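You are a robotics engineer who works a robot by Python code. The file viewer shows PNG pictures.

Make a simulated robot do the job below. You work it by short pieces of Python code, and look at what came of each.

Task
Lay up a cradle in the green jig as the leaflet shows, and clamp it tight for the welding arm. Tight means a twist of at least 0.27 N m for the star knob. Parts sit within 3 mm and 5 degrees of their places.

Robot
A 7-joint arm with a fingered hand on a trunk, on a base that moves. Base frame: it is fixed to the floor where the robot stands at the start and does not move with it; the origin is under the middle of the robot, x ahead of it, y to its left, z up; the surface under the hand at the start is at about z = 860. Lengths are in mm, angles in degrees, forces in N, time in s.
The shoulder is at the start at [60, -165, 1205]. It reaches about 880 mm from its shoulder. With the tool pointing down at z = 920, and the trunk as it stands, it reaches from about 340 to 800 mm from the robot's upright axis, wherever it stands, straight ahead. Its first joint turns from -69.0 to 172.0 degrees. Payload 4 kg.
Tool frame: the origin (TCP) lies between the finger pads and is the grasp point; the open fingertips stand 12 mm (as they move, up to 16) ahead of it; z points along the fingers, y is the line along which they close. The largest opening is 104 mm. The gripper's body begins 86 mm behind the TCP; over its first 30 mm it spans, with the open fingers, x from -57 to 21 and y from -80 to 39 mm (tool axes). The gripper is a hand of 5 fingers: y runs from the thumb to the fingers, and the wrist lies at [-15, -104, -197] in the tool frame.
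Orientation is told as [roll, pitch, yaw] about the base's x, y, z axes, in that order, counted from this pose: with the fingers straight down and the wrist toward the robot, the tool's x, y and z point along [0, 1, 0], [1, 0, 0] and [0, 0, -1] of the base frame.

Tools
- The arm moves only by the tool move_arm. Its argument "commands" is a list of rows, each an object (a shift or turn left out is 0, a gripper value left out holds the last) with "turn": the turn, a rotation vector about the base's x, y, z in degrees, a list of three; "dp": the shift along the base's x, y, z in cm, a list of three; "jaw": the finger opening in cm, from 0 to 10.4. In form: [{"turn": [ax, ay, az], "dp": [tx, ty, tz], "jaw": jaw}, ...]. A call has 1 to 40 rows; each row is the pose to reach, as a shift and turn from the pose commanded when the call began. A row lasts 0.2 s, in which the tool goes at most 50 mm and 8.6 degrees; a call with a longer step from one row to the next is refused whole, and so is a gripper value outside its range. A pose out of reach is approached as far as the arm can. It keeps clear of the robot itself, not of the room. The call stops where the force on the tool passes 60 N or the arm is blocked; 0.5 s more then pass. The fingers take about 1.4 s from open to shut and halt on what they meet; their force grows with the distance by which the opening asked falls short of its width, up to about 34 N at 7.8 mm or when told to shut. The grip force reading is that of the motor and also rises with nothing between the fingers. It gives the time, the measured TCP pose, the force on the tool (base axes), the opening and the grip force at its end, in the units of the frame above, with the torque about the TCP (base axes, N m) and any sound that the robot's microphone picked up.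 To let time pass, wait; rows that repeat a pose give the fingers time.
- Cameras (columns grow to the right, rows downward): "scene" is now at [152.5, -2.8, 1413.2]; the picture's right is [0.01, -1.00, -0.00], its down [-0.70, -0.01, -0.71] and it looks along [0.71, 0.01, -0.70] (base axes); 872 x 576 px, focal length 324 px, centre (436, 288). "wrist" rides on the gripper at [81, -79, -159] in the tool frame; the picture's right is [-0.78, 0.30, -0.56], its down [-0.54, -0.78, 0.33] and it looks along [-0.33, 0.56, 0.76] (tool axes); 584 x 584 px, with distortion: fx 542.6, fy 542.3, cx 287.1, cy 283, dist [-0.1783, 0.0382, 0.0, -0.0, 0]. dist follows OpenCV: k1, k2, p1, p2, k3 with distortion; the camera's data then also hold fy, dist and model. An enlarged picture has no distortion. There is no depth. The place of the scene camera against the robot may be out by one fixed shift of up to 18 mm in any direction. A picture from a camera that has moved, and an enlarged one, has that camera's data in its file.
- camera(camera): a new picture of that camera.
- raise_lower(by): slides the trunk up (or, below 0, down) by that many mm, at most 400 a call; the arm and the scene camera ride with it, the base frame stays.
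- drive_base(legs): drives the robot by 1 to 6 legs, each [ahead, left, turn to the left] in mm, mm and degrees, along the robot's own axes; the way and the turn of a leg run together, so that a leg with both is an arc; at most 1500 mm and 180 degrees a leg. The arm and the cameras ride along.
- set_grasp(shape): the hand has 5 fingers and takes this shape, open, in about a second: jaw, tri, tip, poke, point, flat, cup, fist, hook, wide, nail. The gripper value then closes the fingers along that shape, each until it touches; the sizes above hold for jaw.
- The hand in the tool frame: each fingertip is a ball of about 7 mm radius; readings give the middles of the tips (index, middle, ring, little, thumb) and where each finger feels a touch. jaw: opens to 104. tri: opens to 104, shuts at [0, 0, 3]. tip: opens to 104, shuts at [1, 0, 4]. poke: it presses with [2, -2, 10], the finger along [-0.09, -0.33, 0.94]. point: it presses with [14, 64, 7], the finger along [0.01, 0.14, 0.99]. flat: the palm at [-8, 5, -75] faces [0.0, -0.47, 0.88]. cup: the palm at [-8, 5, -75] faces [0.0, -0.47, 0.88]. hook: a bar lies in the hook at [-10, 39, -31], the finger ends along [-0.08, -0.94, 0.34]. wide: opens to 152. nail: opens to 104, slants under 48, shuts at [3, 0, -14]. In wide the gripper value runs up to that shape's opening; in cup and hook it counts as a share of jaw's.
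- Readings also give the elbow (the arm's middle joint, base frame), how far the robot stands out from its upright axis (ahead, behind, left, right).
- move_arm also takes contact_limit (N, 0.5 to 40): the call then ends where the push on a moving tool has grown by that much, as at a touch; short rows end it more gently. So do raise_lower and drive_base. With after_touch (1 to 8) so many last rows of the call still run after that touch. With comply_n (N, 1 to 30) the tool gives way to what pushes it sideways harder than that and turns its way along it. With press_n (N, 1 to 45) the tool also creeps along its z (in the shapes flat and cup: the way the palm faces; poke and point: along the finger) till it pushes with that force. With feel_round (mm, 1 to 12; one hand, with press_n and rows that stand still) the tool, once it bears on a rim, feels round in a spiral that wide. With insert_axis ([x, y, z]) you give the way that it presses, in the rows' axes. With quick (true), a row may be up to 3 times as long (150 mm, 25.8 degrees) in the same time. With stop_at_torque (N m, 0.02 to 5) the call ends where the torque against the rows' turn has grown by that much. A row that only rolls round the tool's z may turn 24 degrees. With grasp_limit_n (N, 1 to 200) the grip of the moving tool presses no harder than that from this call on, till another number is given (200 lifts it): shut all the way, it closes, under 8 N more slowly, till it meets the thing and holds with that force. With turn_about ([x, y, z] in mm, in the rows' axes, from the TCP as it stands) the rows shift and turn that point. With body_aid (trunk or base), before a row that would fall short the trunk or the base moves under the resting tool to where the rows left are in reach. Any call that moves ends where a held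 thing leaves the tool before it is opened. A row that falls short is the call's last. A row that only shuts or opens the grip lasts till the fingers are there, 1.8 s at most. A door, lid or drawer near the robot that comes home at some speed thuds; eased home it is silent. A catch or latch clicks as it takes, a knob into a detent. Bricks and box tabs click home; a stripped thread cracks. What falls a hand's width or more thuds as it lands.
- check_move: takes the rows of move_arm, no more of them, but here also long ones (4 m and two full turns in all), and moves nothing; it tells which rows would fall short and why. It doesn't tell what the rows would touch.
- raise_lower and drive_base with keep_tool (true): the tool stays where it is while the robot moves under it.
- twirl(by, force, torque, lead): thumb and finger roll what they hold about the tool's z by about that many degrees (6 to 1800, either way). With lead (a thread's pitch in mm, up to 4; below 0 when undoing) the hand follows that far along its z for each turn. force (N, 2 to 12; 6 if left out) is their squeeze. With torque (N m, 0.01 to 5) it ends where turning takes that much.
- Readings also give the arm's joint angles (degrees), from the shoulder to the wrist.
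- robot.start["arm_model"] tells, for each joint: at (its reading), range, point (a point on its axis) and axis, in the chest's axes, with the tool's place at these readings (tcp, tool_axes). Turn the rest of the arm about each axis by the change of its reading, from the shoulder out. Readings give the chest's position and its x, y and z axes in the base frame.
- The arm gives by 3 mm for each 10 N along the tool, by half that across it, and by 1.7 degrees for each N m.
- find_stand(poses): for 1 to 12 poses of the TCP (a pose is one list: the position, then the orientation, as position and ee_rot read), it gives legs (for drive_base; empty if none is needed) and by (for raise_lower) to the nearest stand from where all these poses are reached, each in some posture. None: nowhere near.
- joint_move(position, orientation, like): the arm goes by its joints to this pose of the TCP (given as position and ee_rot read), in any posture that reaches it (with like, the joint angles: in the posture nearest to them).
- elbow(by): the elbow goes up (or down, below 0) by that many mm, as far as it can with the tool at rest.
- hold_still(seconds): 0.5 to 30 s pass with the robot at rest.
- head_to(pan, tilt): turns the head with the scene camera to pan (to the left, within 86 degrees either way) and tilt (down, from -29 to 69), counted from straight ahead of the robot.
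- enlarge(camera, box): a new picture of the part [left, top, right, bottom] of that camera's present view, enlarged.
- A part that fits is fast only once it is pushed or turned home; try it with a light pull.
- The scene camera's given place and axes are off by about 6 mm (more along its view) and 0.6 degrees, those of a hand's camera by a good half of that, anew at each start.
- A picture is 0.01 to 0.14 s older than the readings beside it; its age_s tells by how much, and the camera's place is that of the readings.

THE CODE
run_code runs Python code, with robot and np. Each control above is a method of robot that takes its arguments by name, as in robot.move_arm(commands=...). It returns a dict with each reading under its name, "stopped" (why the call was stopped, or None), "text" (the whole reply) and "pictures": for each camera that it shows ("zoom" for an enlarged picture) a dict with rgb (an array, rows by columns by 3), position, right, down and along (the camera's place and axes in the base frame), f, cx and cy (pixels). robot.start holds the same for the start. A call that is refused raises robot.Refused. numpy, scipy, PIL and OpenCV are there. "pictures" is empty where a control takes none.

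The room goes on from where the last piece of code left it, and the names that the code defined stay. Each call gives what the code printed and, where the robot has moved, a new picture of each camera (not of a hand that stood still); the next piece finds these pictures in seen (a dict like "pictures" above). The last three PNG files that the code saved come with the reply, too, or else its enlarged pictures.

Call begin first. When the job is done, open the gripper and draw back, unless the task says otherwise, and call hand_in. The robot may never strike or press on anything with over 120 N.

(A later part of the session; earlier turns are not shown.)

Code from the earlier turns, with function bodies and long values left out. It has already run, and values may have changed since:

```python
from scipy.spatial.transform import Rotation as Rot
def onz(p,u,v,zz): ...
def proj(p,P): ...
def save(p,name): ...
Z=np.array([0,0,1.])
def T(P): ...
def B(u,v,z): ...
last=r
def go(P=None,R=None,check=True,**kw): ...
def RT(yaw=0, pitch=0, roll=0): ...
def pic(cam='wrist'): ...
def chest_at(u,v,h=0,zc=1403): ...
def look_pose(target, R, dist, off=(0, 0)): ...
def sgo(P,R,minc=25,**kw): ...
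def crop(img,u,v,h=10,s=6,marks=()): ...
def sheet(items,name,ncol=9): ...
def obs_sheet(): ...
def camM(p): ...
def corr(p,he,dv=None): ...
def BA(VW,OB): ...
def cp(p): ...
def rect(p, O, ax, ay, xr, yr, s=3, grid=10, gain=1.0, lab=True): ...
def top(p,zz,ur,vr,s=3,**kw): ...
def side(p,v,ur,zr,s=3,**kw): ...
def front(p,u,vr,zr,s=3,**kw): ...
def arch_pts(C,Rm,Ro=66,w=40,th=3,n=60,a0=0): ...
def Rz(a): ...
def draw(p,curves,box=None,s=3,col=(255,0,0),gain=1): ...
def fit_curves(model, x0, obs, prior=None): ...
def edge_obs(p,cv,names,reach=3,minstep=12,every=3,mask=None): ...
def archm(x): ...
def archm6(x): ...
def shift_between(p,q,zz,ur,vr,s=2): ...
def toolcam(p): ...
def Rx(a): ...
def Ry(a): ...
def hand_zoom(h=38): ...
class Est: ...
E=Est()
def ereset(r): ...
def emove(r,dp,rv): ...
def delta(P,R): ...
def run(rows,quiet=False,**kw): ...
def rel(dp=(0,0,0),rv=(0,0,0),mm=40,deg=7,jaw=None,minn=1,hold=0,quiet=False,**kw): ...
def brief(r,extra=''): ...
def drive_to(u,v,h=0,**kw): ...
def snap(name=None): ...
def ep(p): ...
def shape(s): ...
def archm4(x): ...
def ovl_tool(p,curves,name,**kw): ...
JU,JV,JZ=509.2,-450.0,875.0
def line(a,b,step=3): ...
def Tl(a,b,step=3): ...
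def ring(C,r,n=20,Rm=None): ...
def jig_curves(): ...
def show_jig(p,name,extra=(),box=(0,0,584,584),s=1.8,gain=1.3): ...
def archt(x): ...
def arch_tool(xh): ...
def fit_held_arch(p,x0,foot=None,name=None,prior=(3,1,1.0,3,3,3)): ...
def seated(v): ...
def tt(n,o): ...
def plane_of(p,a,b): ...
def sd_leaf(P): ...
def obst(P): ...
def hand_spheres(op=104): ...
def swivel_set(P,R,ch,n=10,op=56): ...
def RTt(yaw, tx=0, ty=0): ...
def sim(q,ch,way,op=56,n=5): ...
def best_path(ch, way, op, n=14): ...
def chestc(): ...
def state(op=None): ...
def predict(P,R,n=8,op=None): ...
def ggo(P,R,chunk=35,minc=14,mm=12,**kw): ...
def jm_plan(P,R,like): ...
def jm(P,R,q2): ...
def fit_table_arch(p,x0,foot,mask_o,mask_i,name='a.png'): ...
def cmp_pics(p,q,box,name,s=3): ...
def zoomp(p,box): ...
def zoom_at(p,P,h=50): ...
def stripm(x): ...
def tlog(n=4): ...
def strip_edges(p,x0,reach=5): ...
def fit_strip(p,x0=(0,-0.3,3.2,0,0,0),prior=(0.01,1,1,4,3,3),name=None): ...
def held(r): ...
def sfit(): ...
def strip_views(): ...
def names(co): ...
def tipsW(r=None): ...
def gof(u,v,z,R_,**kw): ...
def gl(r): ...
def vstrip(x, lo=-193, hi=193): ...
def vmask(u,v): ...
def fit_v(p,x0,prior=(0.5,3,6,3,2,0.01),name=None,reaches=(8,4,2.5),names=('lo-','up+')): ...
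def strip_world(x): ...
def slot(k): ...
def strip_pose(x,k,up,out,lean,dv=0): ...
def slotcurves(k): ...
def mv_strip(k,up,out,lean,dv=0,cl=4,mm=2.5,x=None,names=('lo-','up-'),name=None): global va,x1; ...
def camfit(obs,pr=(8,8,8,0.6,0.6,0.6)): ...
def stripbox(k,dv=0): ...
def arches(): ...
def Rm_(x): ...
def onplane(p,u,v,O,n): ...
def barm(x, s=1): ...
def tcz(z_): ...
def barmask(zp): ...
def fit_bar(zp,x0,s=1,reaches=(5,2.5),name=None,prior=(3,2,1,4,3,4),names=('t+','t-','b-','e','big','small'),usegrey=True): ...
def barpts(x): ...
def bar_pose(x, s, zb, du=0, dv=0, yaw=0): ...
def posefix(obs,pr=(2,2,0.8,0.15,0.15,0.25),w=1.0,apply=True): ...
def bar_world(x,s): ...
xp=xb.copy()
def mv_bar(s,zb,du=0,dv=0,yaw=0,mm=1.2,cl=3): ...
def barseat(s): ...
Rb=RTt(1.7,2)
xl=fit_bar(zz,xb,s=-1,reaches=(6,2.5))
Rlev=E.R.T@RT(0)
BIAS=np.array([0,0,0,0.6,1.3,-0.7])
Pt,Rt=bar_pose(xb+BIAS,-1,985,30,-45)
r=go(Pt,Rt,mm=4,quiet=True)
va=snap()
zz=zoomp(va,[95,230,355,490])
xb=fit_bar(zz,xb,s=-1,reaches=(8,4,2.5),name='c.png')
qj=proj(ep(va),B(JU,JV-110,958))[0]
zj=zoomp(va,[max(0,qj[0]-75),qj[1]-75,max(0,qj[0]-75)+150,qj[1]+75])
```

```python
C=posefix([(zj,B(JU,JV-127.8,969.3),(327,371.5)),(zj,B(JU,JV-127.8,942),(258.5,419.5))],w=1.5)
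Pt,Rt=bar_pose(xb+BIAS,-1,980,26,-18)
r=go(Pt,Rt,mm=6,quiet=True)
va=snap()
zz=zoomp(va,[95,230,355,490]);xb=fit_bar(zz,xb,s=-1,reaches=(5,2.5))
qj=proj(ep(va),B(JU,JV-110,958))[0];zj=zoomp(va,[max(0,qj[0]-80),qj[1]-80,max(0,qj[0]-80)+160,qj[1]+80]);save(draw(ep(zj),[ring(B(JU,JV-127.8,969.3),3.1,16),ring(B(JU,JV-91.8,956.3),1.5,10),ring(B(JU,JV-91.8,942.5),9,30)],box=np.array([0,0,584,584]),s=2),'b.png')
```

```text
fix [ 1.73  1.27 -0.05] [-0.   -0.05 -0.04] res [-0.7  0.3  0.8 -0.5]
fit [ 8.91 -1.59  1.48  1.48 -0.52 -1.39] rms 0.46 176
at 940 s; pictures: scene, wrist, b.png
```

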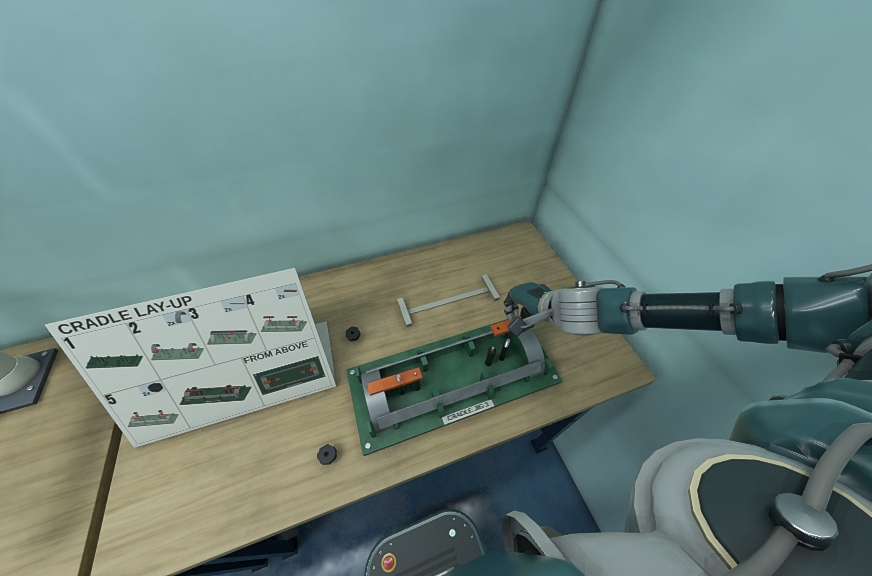

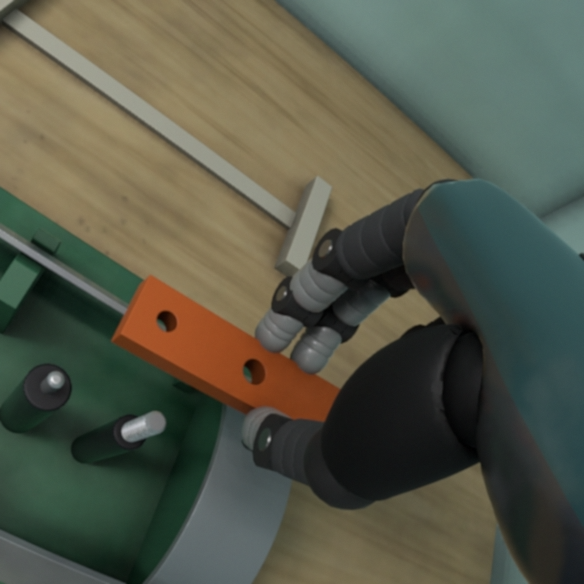

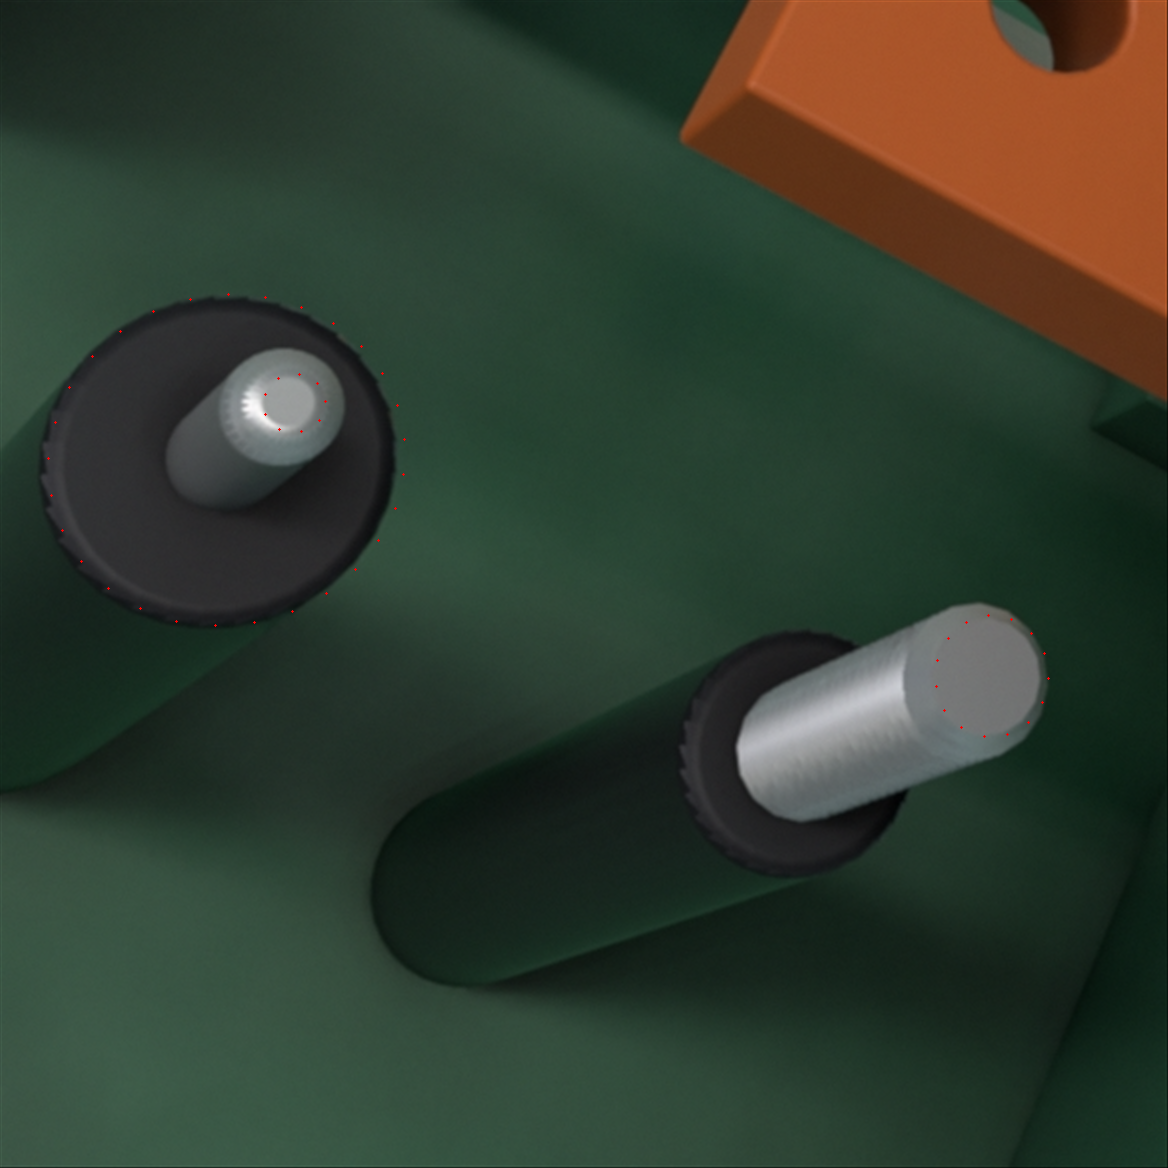

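```python
C=posefix([(zj,B(JU,JV-127.8,969.3),(493,338)),(zj,B(JU,JV-91.8,956.3),(144,201)),(zj,B(JU,JV-91.8,942.5),(109,230.5))],w=1.5)
def refit(s,names=('t+','t-','b-','e','big','small'),name=None):
    global va,zz,xb,xp
    p=pic();p['EP']=E.P.copy();p['ER']=E.R.copy();va=p
    zz=zoomp(va,[95,230,355,490]);xb=fit_bar(zz,xb,s=s,reaches=(8,4,2.5),names=names,name=name);xp=xb+BIAS;bar_world(xp,s)
xp=xb+BIAS
Pt,Rt=bar_pose(xp,-1,975);r=go(Pt,Rt,mm=6,quiet=True,hold=2)
refit(-1)
r=mv_bar(-1,971,mm=2);refit(-1)
r=mv_bar(-1,966.5,mm=0.8)
if not r['stopped']:
    refit(-1,names=('t+','t-','b-','e','small'))
    r=mv_bar(-1,959,mm=1.2)
refit(-1,names=('t+','t-','b-','e','small'),name='a.png')
```

```text
fix [ 0.24 -0.41 -0.22] [-0.01 -0.07 -0.07] res [-0.3  0.3 -1.6  0.9  2.  -1.2]
fit [ 9.58 -1.57  1.47  0.36 -1.   -0.02] rms 0.48 154
big underside [ 509.34 -577.18  975.02] small underside [ 510.18 -541.19  974.74] nose [ 507.78 -643.16  975.54]
zb 971 F [-0.   0.4  0.2] M [0.03 0.02 0.02] None [ 510.52 -587.43  982.66] None
fit [ 9.57 -1.55  1.51  0.42 -1.07  0.03] rms 0.45 172
big underside [ 509.11 -577.86  971.07] small underside [ 509.15 -541.86  971.03] nose [ 509.04 -643.86  971.15]
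zb 966.5 F [ 0.1 -0.  -0.2] M [-0.01 -0.01  0.02] None [ 510.53 -587.43  978.07] None
fit [ 9.6  -1.31  2.02  0.36 -0.15 -0.39] rms 0.39 133
big underside [ 509.38 -577.67  966.  ] small underside [ 509.1  -541.68  966.56] nose [ 509.89 -643.66  964.97]
zb 959 F [0.2 0.  0.2] M [-0.   -0.01  0.02] None [ 510.17 -587.44  971.18] None
fit [ 9.66 -1.22  2.14  0.31  0.1  -0.31] rms 0.34 140
big underside [ 509.18 -577.76  958.83] small underside [ 509.22 -541.76  958.99] nose [ 509.1  -643.76  958.54]
at 947 s; pictures: scene, wrist, a.png
```

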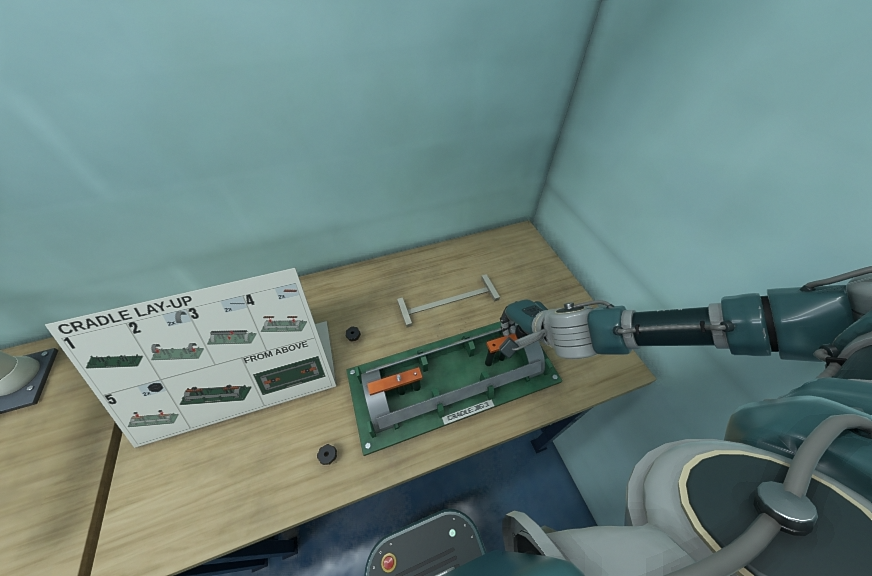

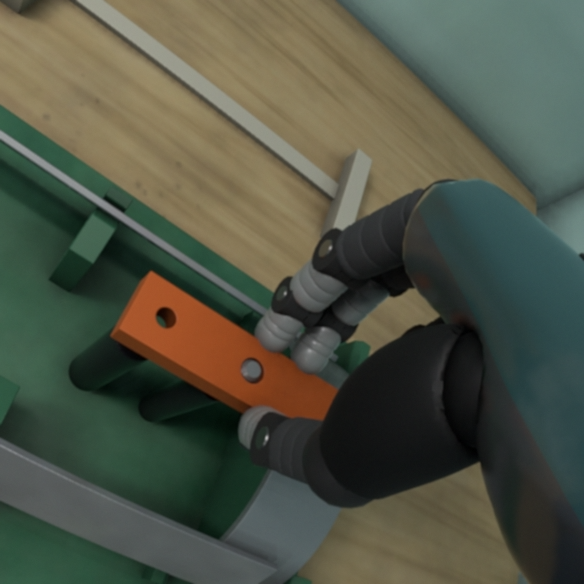

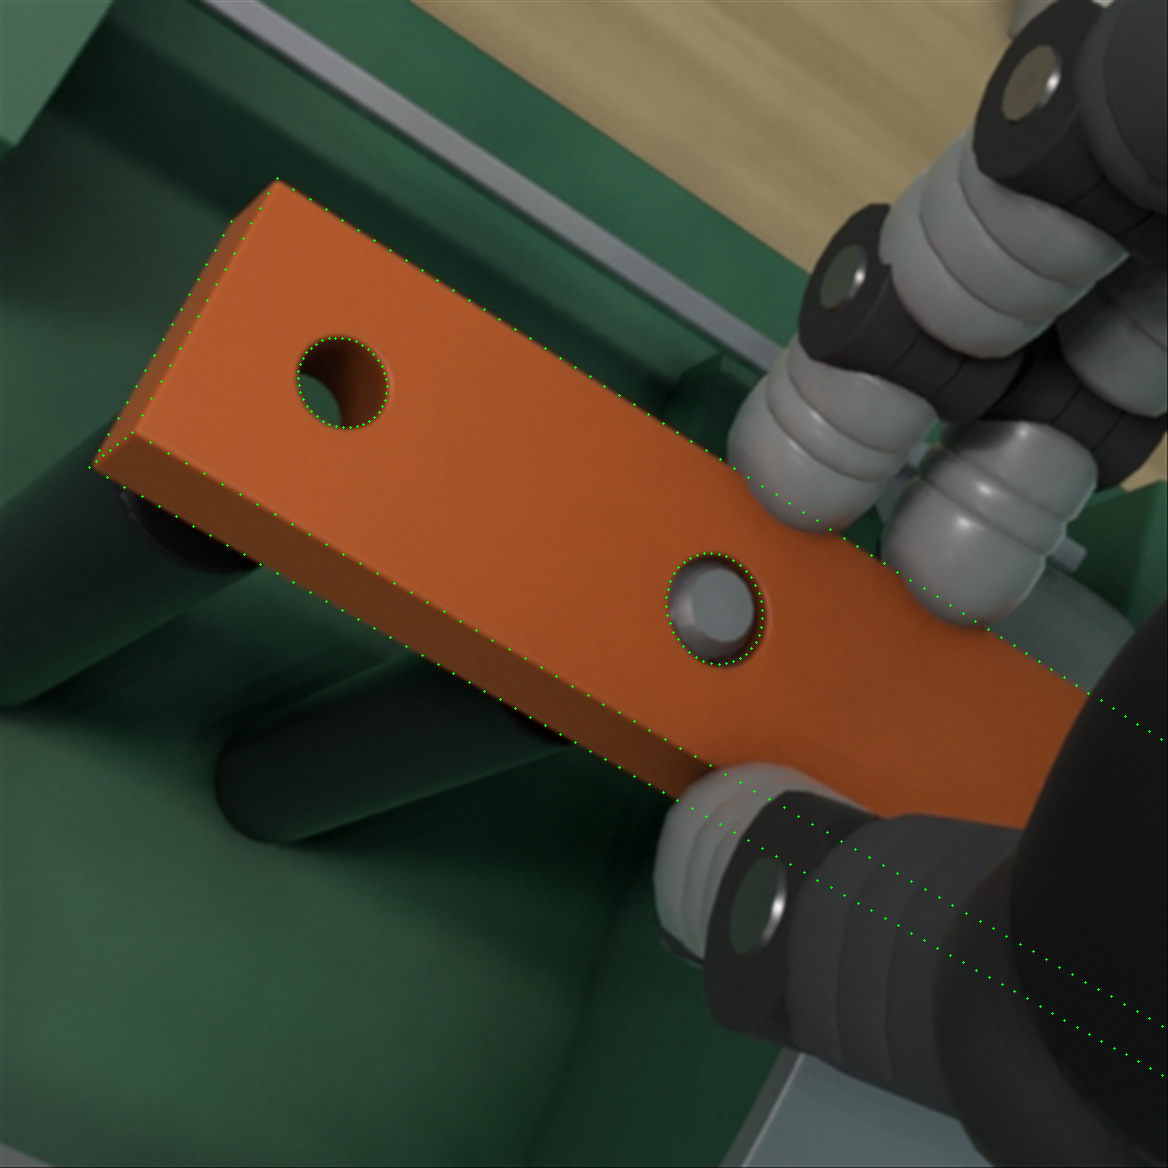

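```python
xp[4]-=0.5
for zb_ in (956,954.5,953,950,947,944.5,943.5,942.7,942,941.3):
    r=mv_bar(-1,zb_,mm=0.8,cl=2.5)
    F=np.array(r.get('mean force',r['ft_force']))+[0,0,2.1]
    if r['stopped'] or F[2]>1.3: break
refit(-1,names=('t+','t-','b-','e'),name='a.png');gl(last)
```

```text
zb 956 F [-0.2 -0.2  0.1] M [0.03 0.   0.  ] None [ 510.15 -587.51  968.33] None
zb 954.5 F [-0.2 -0.  -0.2] M [ 0.03 -0.03 -0.01] None [ 510.22 -587.45  966.81] None
zb 953 F [-0.1  0.2 -0. ] M [0.01 0.02 0.  ] None [ 510.22 -587.45  965.31] None
zb 950 F [ 0.7 -0.2 -0.3] M [ 0.   -0.03 -0.04] None [ 510.12 -587.52  962.28] None
zb 947 F [1.1 0.4 0.3] M [ 0.01  0.03 -0.04] None [ 510.14 -587.48  959.33] None
zb 944.5 F [ 0.8 -0.8  0.2] M [ 0.02  0.02 -0.02] None [ 510.16 -587.44  956.81] None
zb 943.5 F [-0.2 -0.7  1.3] M [0. 0. 0.] stopped in row 2: the force on the tool changed by as much as was asked; the commanded pose now lies on the row's line, as far along as the tool got [ 508.23 -586.55  953.2 ] None
fit [10.92 -0.99  2.22  1.79  0.74 -0.68] rms 0.18 113
big underside [ 507.18 -575.47  940.78] small underside [ 506.97 -539.48  941.44] nose [ 507.59 -641.46  939.57]
   touch [[9.2, 10.0, 4.3], [-9.3, 10.6, 3.8], None, None, [-0.1, -13.4, 3.9]] tips [[8.3, 14.3, 4.4], [-9.8, 16.6, 4.3], [0.7, -18.7, 3.8]] F None open 18.1 ff 11.0 stopped in row 2: the force on the tool changed by as much as was asked; the commanded pose now lies on the row's line, as far along as the tool got
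at 955 s; pictures: scene, wrist, a.png
```

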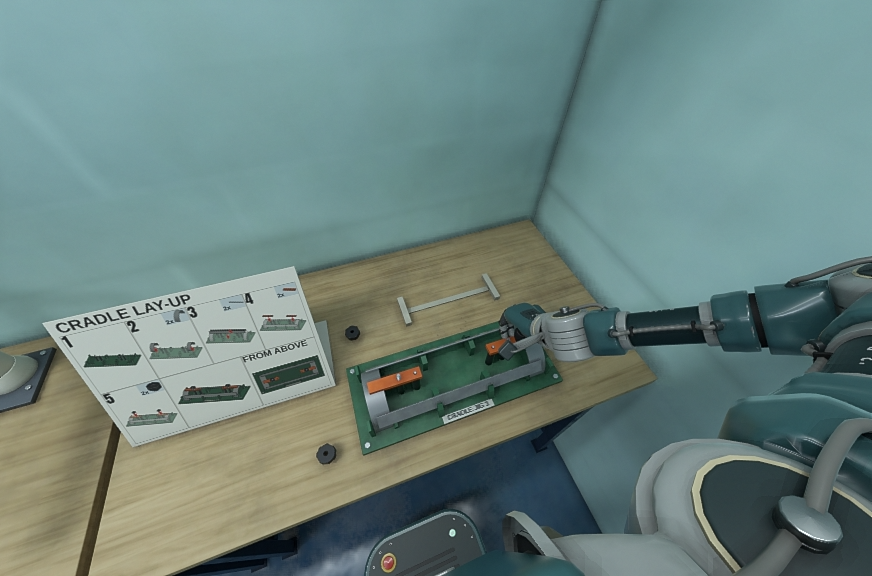

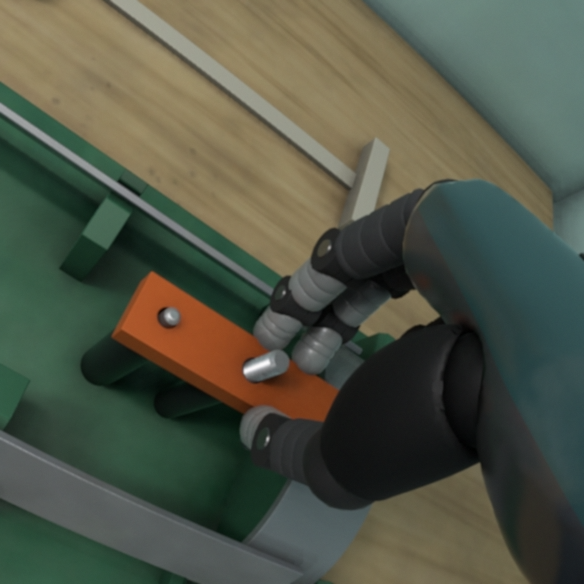

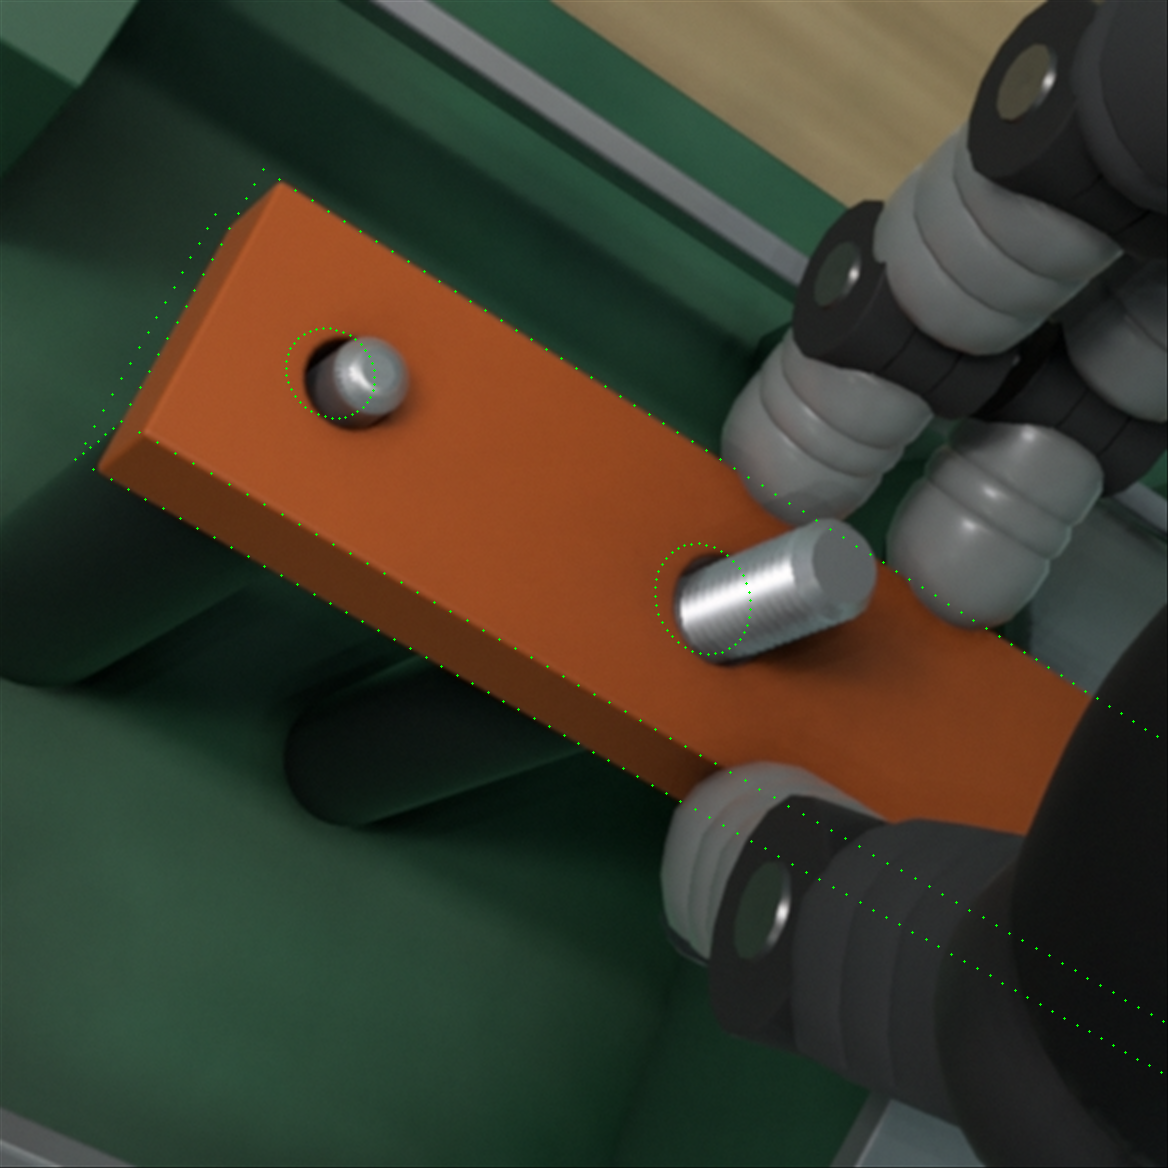

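```python
r=rel((0,0,0),jaw=42,hold=3,quiet=True);gl(r)
r=rel((0,0,35),mm=8,quiet=True,contact_limit=5)
r=ggo(B(620,-420,1030),RTt(10,-10),chunk=100,mm=25)
z1=robot.enlarge(camera='scene',box=[470,320,560,385])['pictures']['zoom'];save(z1,'b.png')
z2=robot.enlarge(camera='scene',box=[340,322,366,344])['pictures']['zoom'];save(z2,'a.png')
```

```text
touch None tips [[8.5, 27.6, 3.4], [-9.0, 27.3, 3.5], [-0.1, -28.5, 3.0]] F [0.22, -0.11, -0.07] open 39.8 ff 0.0 None
t=963.2 read=[ 620.99 -422.03 1031.7 ] est=[ 620.27 -420.56 1030.47] rot=[-0.1  9.7 28.3] F=[-0.1 -0.9  0.8] M=[ 0.02  0.   -0.02] open=39.8 ff=0.0 q= [81, 53, -109, 107, 50, -51, 61] 
   least clearance (99.0, 'side', 'upper') elbow [ 378.61 -678.18 1375.1 ]
at 963 s; pictures: scene, wrist, b.png, a.png
```

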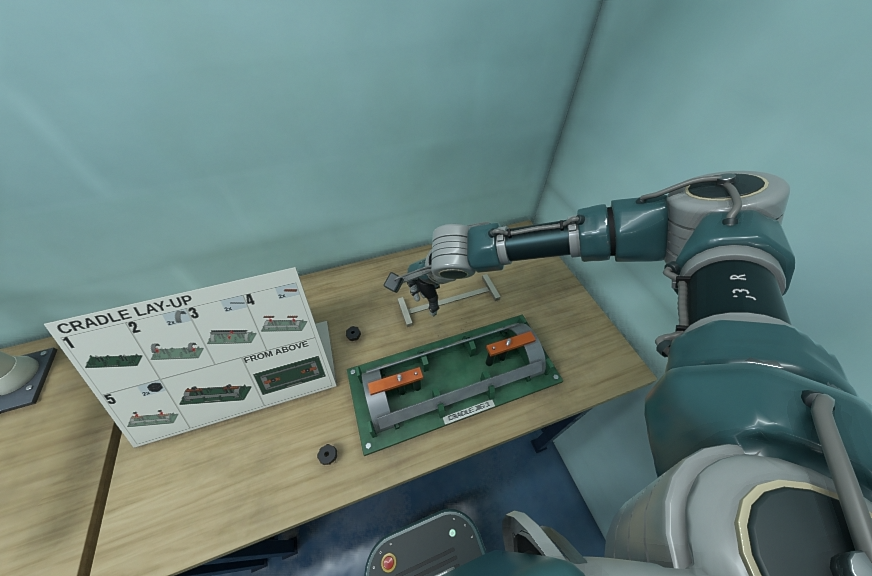

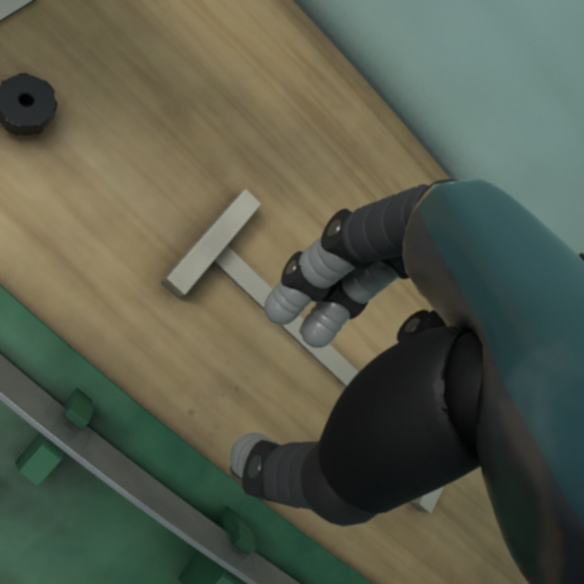

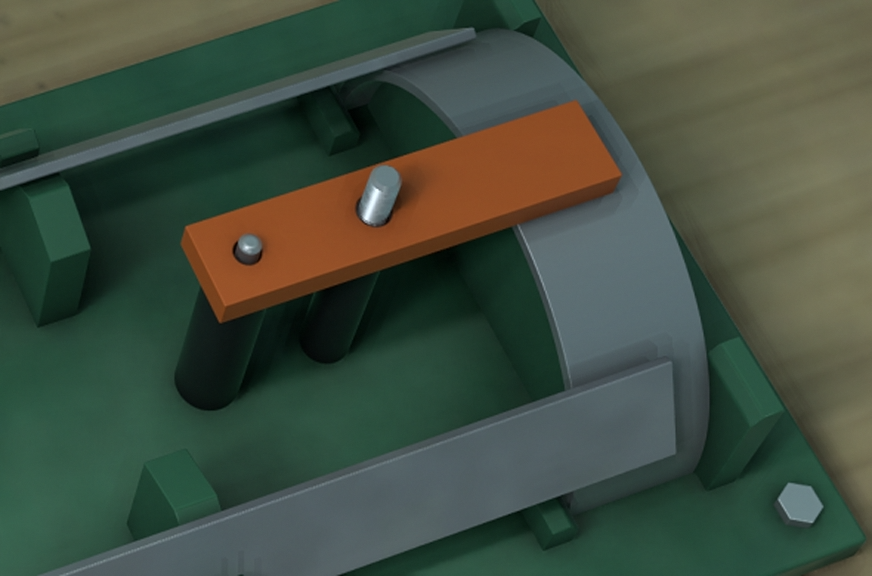

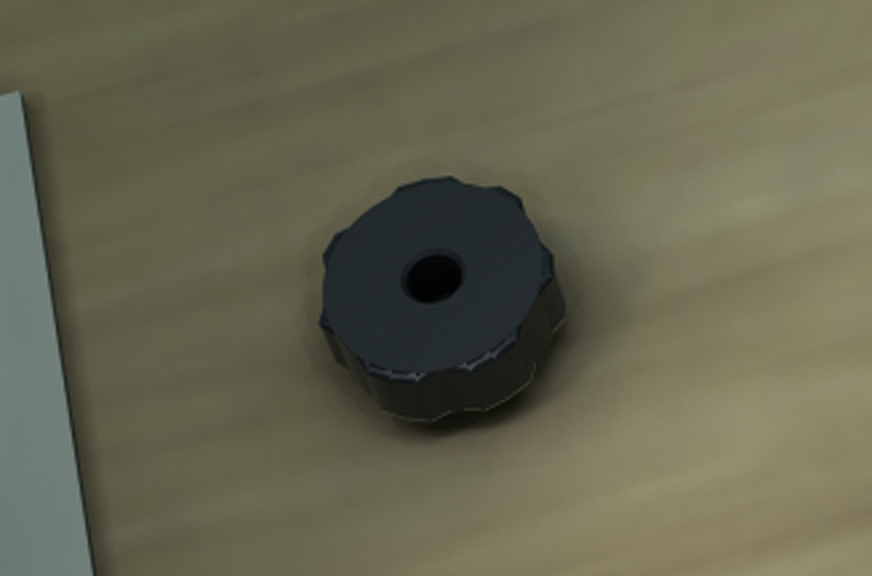

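```python
r=shape('tip')
r=rel((0,0,0),jaw=52,hold=2,quiet=True);gl(r)
Rk=RT(25)
ggo(B(690,-300,985),Rk,chunk=80,mm=25)
k1=snap();zk1=zoom_at(k1,B(698.5,-246,880),60)
ggo(B(698.5,-246,925),Rk,chunk=50,mm=15)
k2=snap();zk2=zoom_at(k2,B(698.5,-246,880),70)
def gam(im,g=1.8): return (255*(im/255.)**(1/g)).astype(np.uint8)
save(gam(np.hstack([zk1['rgb'],zk2['rgb']])),'a.png')
```

```text
touch None tips [[-0.1, 32.9, 4.2], [-8.7, -3.8, -47.0], [0.2, -33.7, 3.2]] F [0.11, -0.04, -0.07] open 52.1 ff 0.0 None
t=968.0 read=[ 689.99 -300.03  984.9 ] est=[ 690.   -300.01  984.97] rot=[ 0.4  0.  43.4] F=[ 0.2  0.1 -0.8] M=[ 0.05  0.   -0.01] open=52.2 ff=0.0 q= [75, 34, -108, 90, 41, -38, 59] 
   least clearance (81.0, 'leaf', 'palm') elbow [ 440.83 -594.17 1327.7 ]
t=970.6 read=[ 700.17 -245.67  925.5 ] est=[ 698.84 -245.93  925.1 ] rot=[ 0.1  0.2 43.5] F=[-0.4 -0.2 -1.3] M=[-0.02  0.02  0.02] open=52.2 ff=0.1 q= [68, 23, -107, 76, 36, -35, 62] 
   least clearance (42.0, 'leaf', 'palm') elbow [ 454.03 -531.65 1285.7 ]
at 971 s; pictures: scene, wrist, a.png
```

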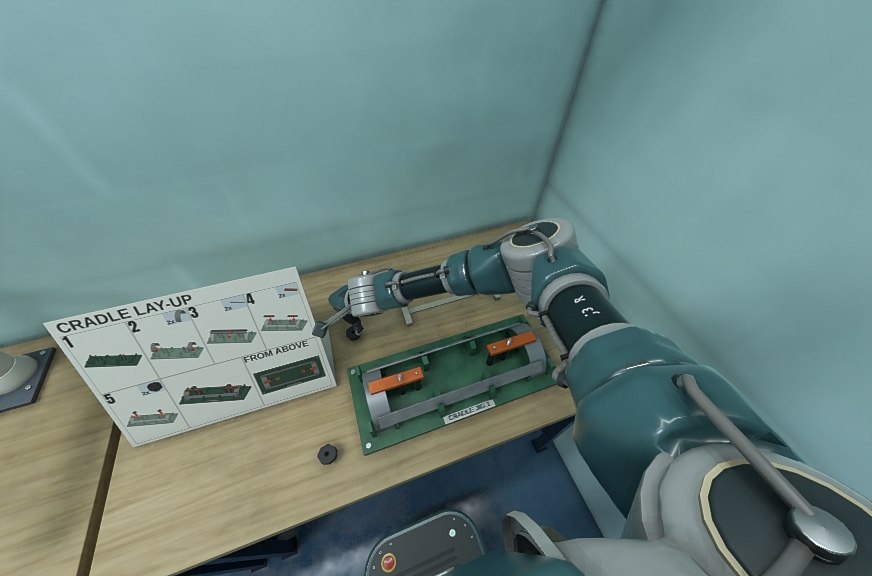

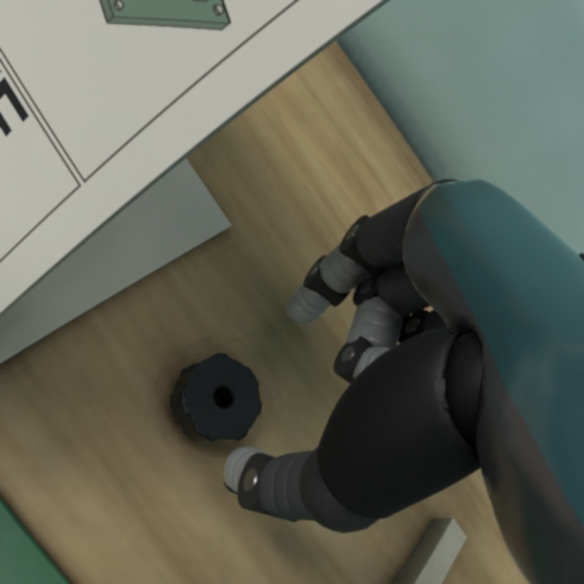

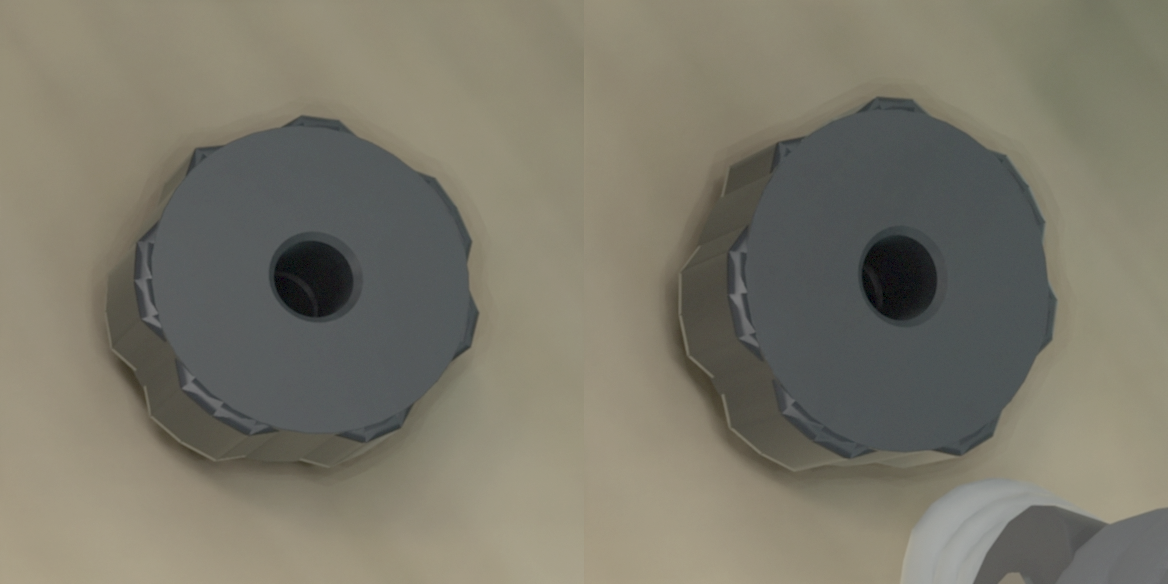

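```python
print(T(onz(ep(zk1),316,277,886.3)),T(onz(ep(zk2),319,277,886.3)))
tt('k',[(ep(zk1),316,277),(ep(zk2),319,277)])
save(gam(np.hstack([top(ep(zk1),886.3,(675,725),(-270,-220),11,grid=5),top(ep(zk2),886.3,(675,725),(-270,-220),11,grid=5)])),'a.png')
```

```text
[ 698.13 -245.81  886.3 ] [ 697.65 -245.56  886.3 ]
k [ 698.54 -245.79  884.95] [0.17, 0.17]
at 971 s; pictures: a.png
```

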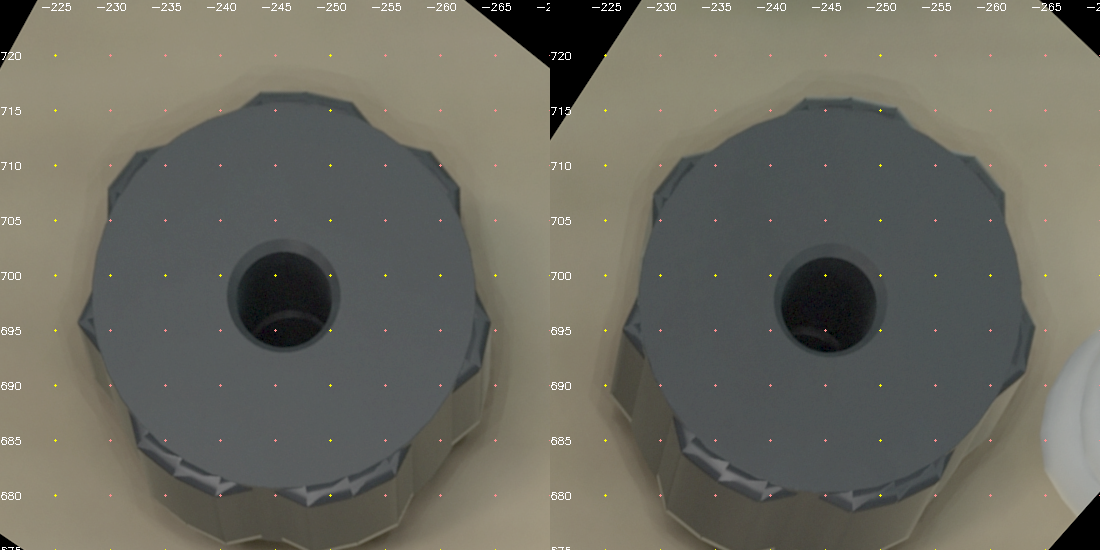

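```python
r=ggo(B(698.3,-245.7,900),Rk,chunk=30,mm=8,minc=12)
r=go(B(698.3,-245.7,882.3),Rk,mm=4,contact_limit=3,quiet=True);brief(r)
k3=snap();zk3=zoomp(k3,[200,280,370,450])
def knobm(x):
    Rm=Rot.from_rotvec([x[3],x[4],0],degrees=True).as_matrix();t=np.linspace(0,2*np.pi,91);cir=np.c_[np.cos(t),np.sin(t),0*t]
    return {'top':x[:3]+(17.5*cir)@Rm.T,'ch':x[:3]+(5.15*cir[::2])@Rm.T,'bore':x[:3]+(4.3*cir[::2]+[0,0,0.85])@Rm.T}
save(draw(toolcam(zk3),list(knobm(np.array([0,0,-3.5,0,0])).values()),box=np.array([0,0,584,584]),s=2,gain=1.8),'a.png')
r=rel((0,0,0),jaw=0,hold=4,grasp_limit_n=7,quiet=True);gl(r)
r=rel((0,0,12),mm=3,hold=2,quiet=True);gl(r)
k4=snap();zk4=zoomp(k4,[200,280,370,450])
save(draw(toolcam(zk4),list(knobm(np.array([0,0,-3.5,0,0])).values()),box=np.array([0,0,584,584]),s=2,gain=1.8),'b.png')
```

```text
t=972.4 read=[ 698.21 -246.18  898.3 ] est=[ 698.28 -245.79  899.7 ] rot=[ 0.2  0.1 43.5] F=[ 0.2  0.  -0.3] M=[0.03 0.01 0.  ] open=52.2 ff=0.0 q= [64, 21, -107, 72, 34, -33, 62] 
   least clearance (37.0, 'stand', 'tip') elbow [ 451.17 -526.28 1270.9 ]
t=973.8 read=[ 698.21 -245.87  883.  ] est=[ 698.29 -245.73  882.41] rot=[ 0.2  0.1 43.4] F=[0.1 0.  0.3] M=[-0.01  0.    0.  ] open=52.2 ff=0.0 q= [62, 20, -107, 68, 34, -31, 62] 
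   touch [[0.8, 17.9, 3.7], None, None, None, [-0.5, -19.1, 2.6]] tips [[-0.2, 21.8, 4.4], [-9.2, -3.4, -57.1], [0.1, -24.8, 3.5]] F [-0.03, -0.1, 0.15] open 29.7 ff 7.1 None
   touch [[0.4, 17.6, 4.4], None, None, None, [-1.4, -19.5, 3.1]] tips [[-0.2, 21.8, 4.4], [-9.2, -3.7, -57.8], [0.1, -24.8, 3.5]] F [0.14, -0.16, 0.19] open 29.4 ff 6.8 None
at 978 s; pictures: scene, wrist, a.png, b.png
```

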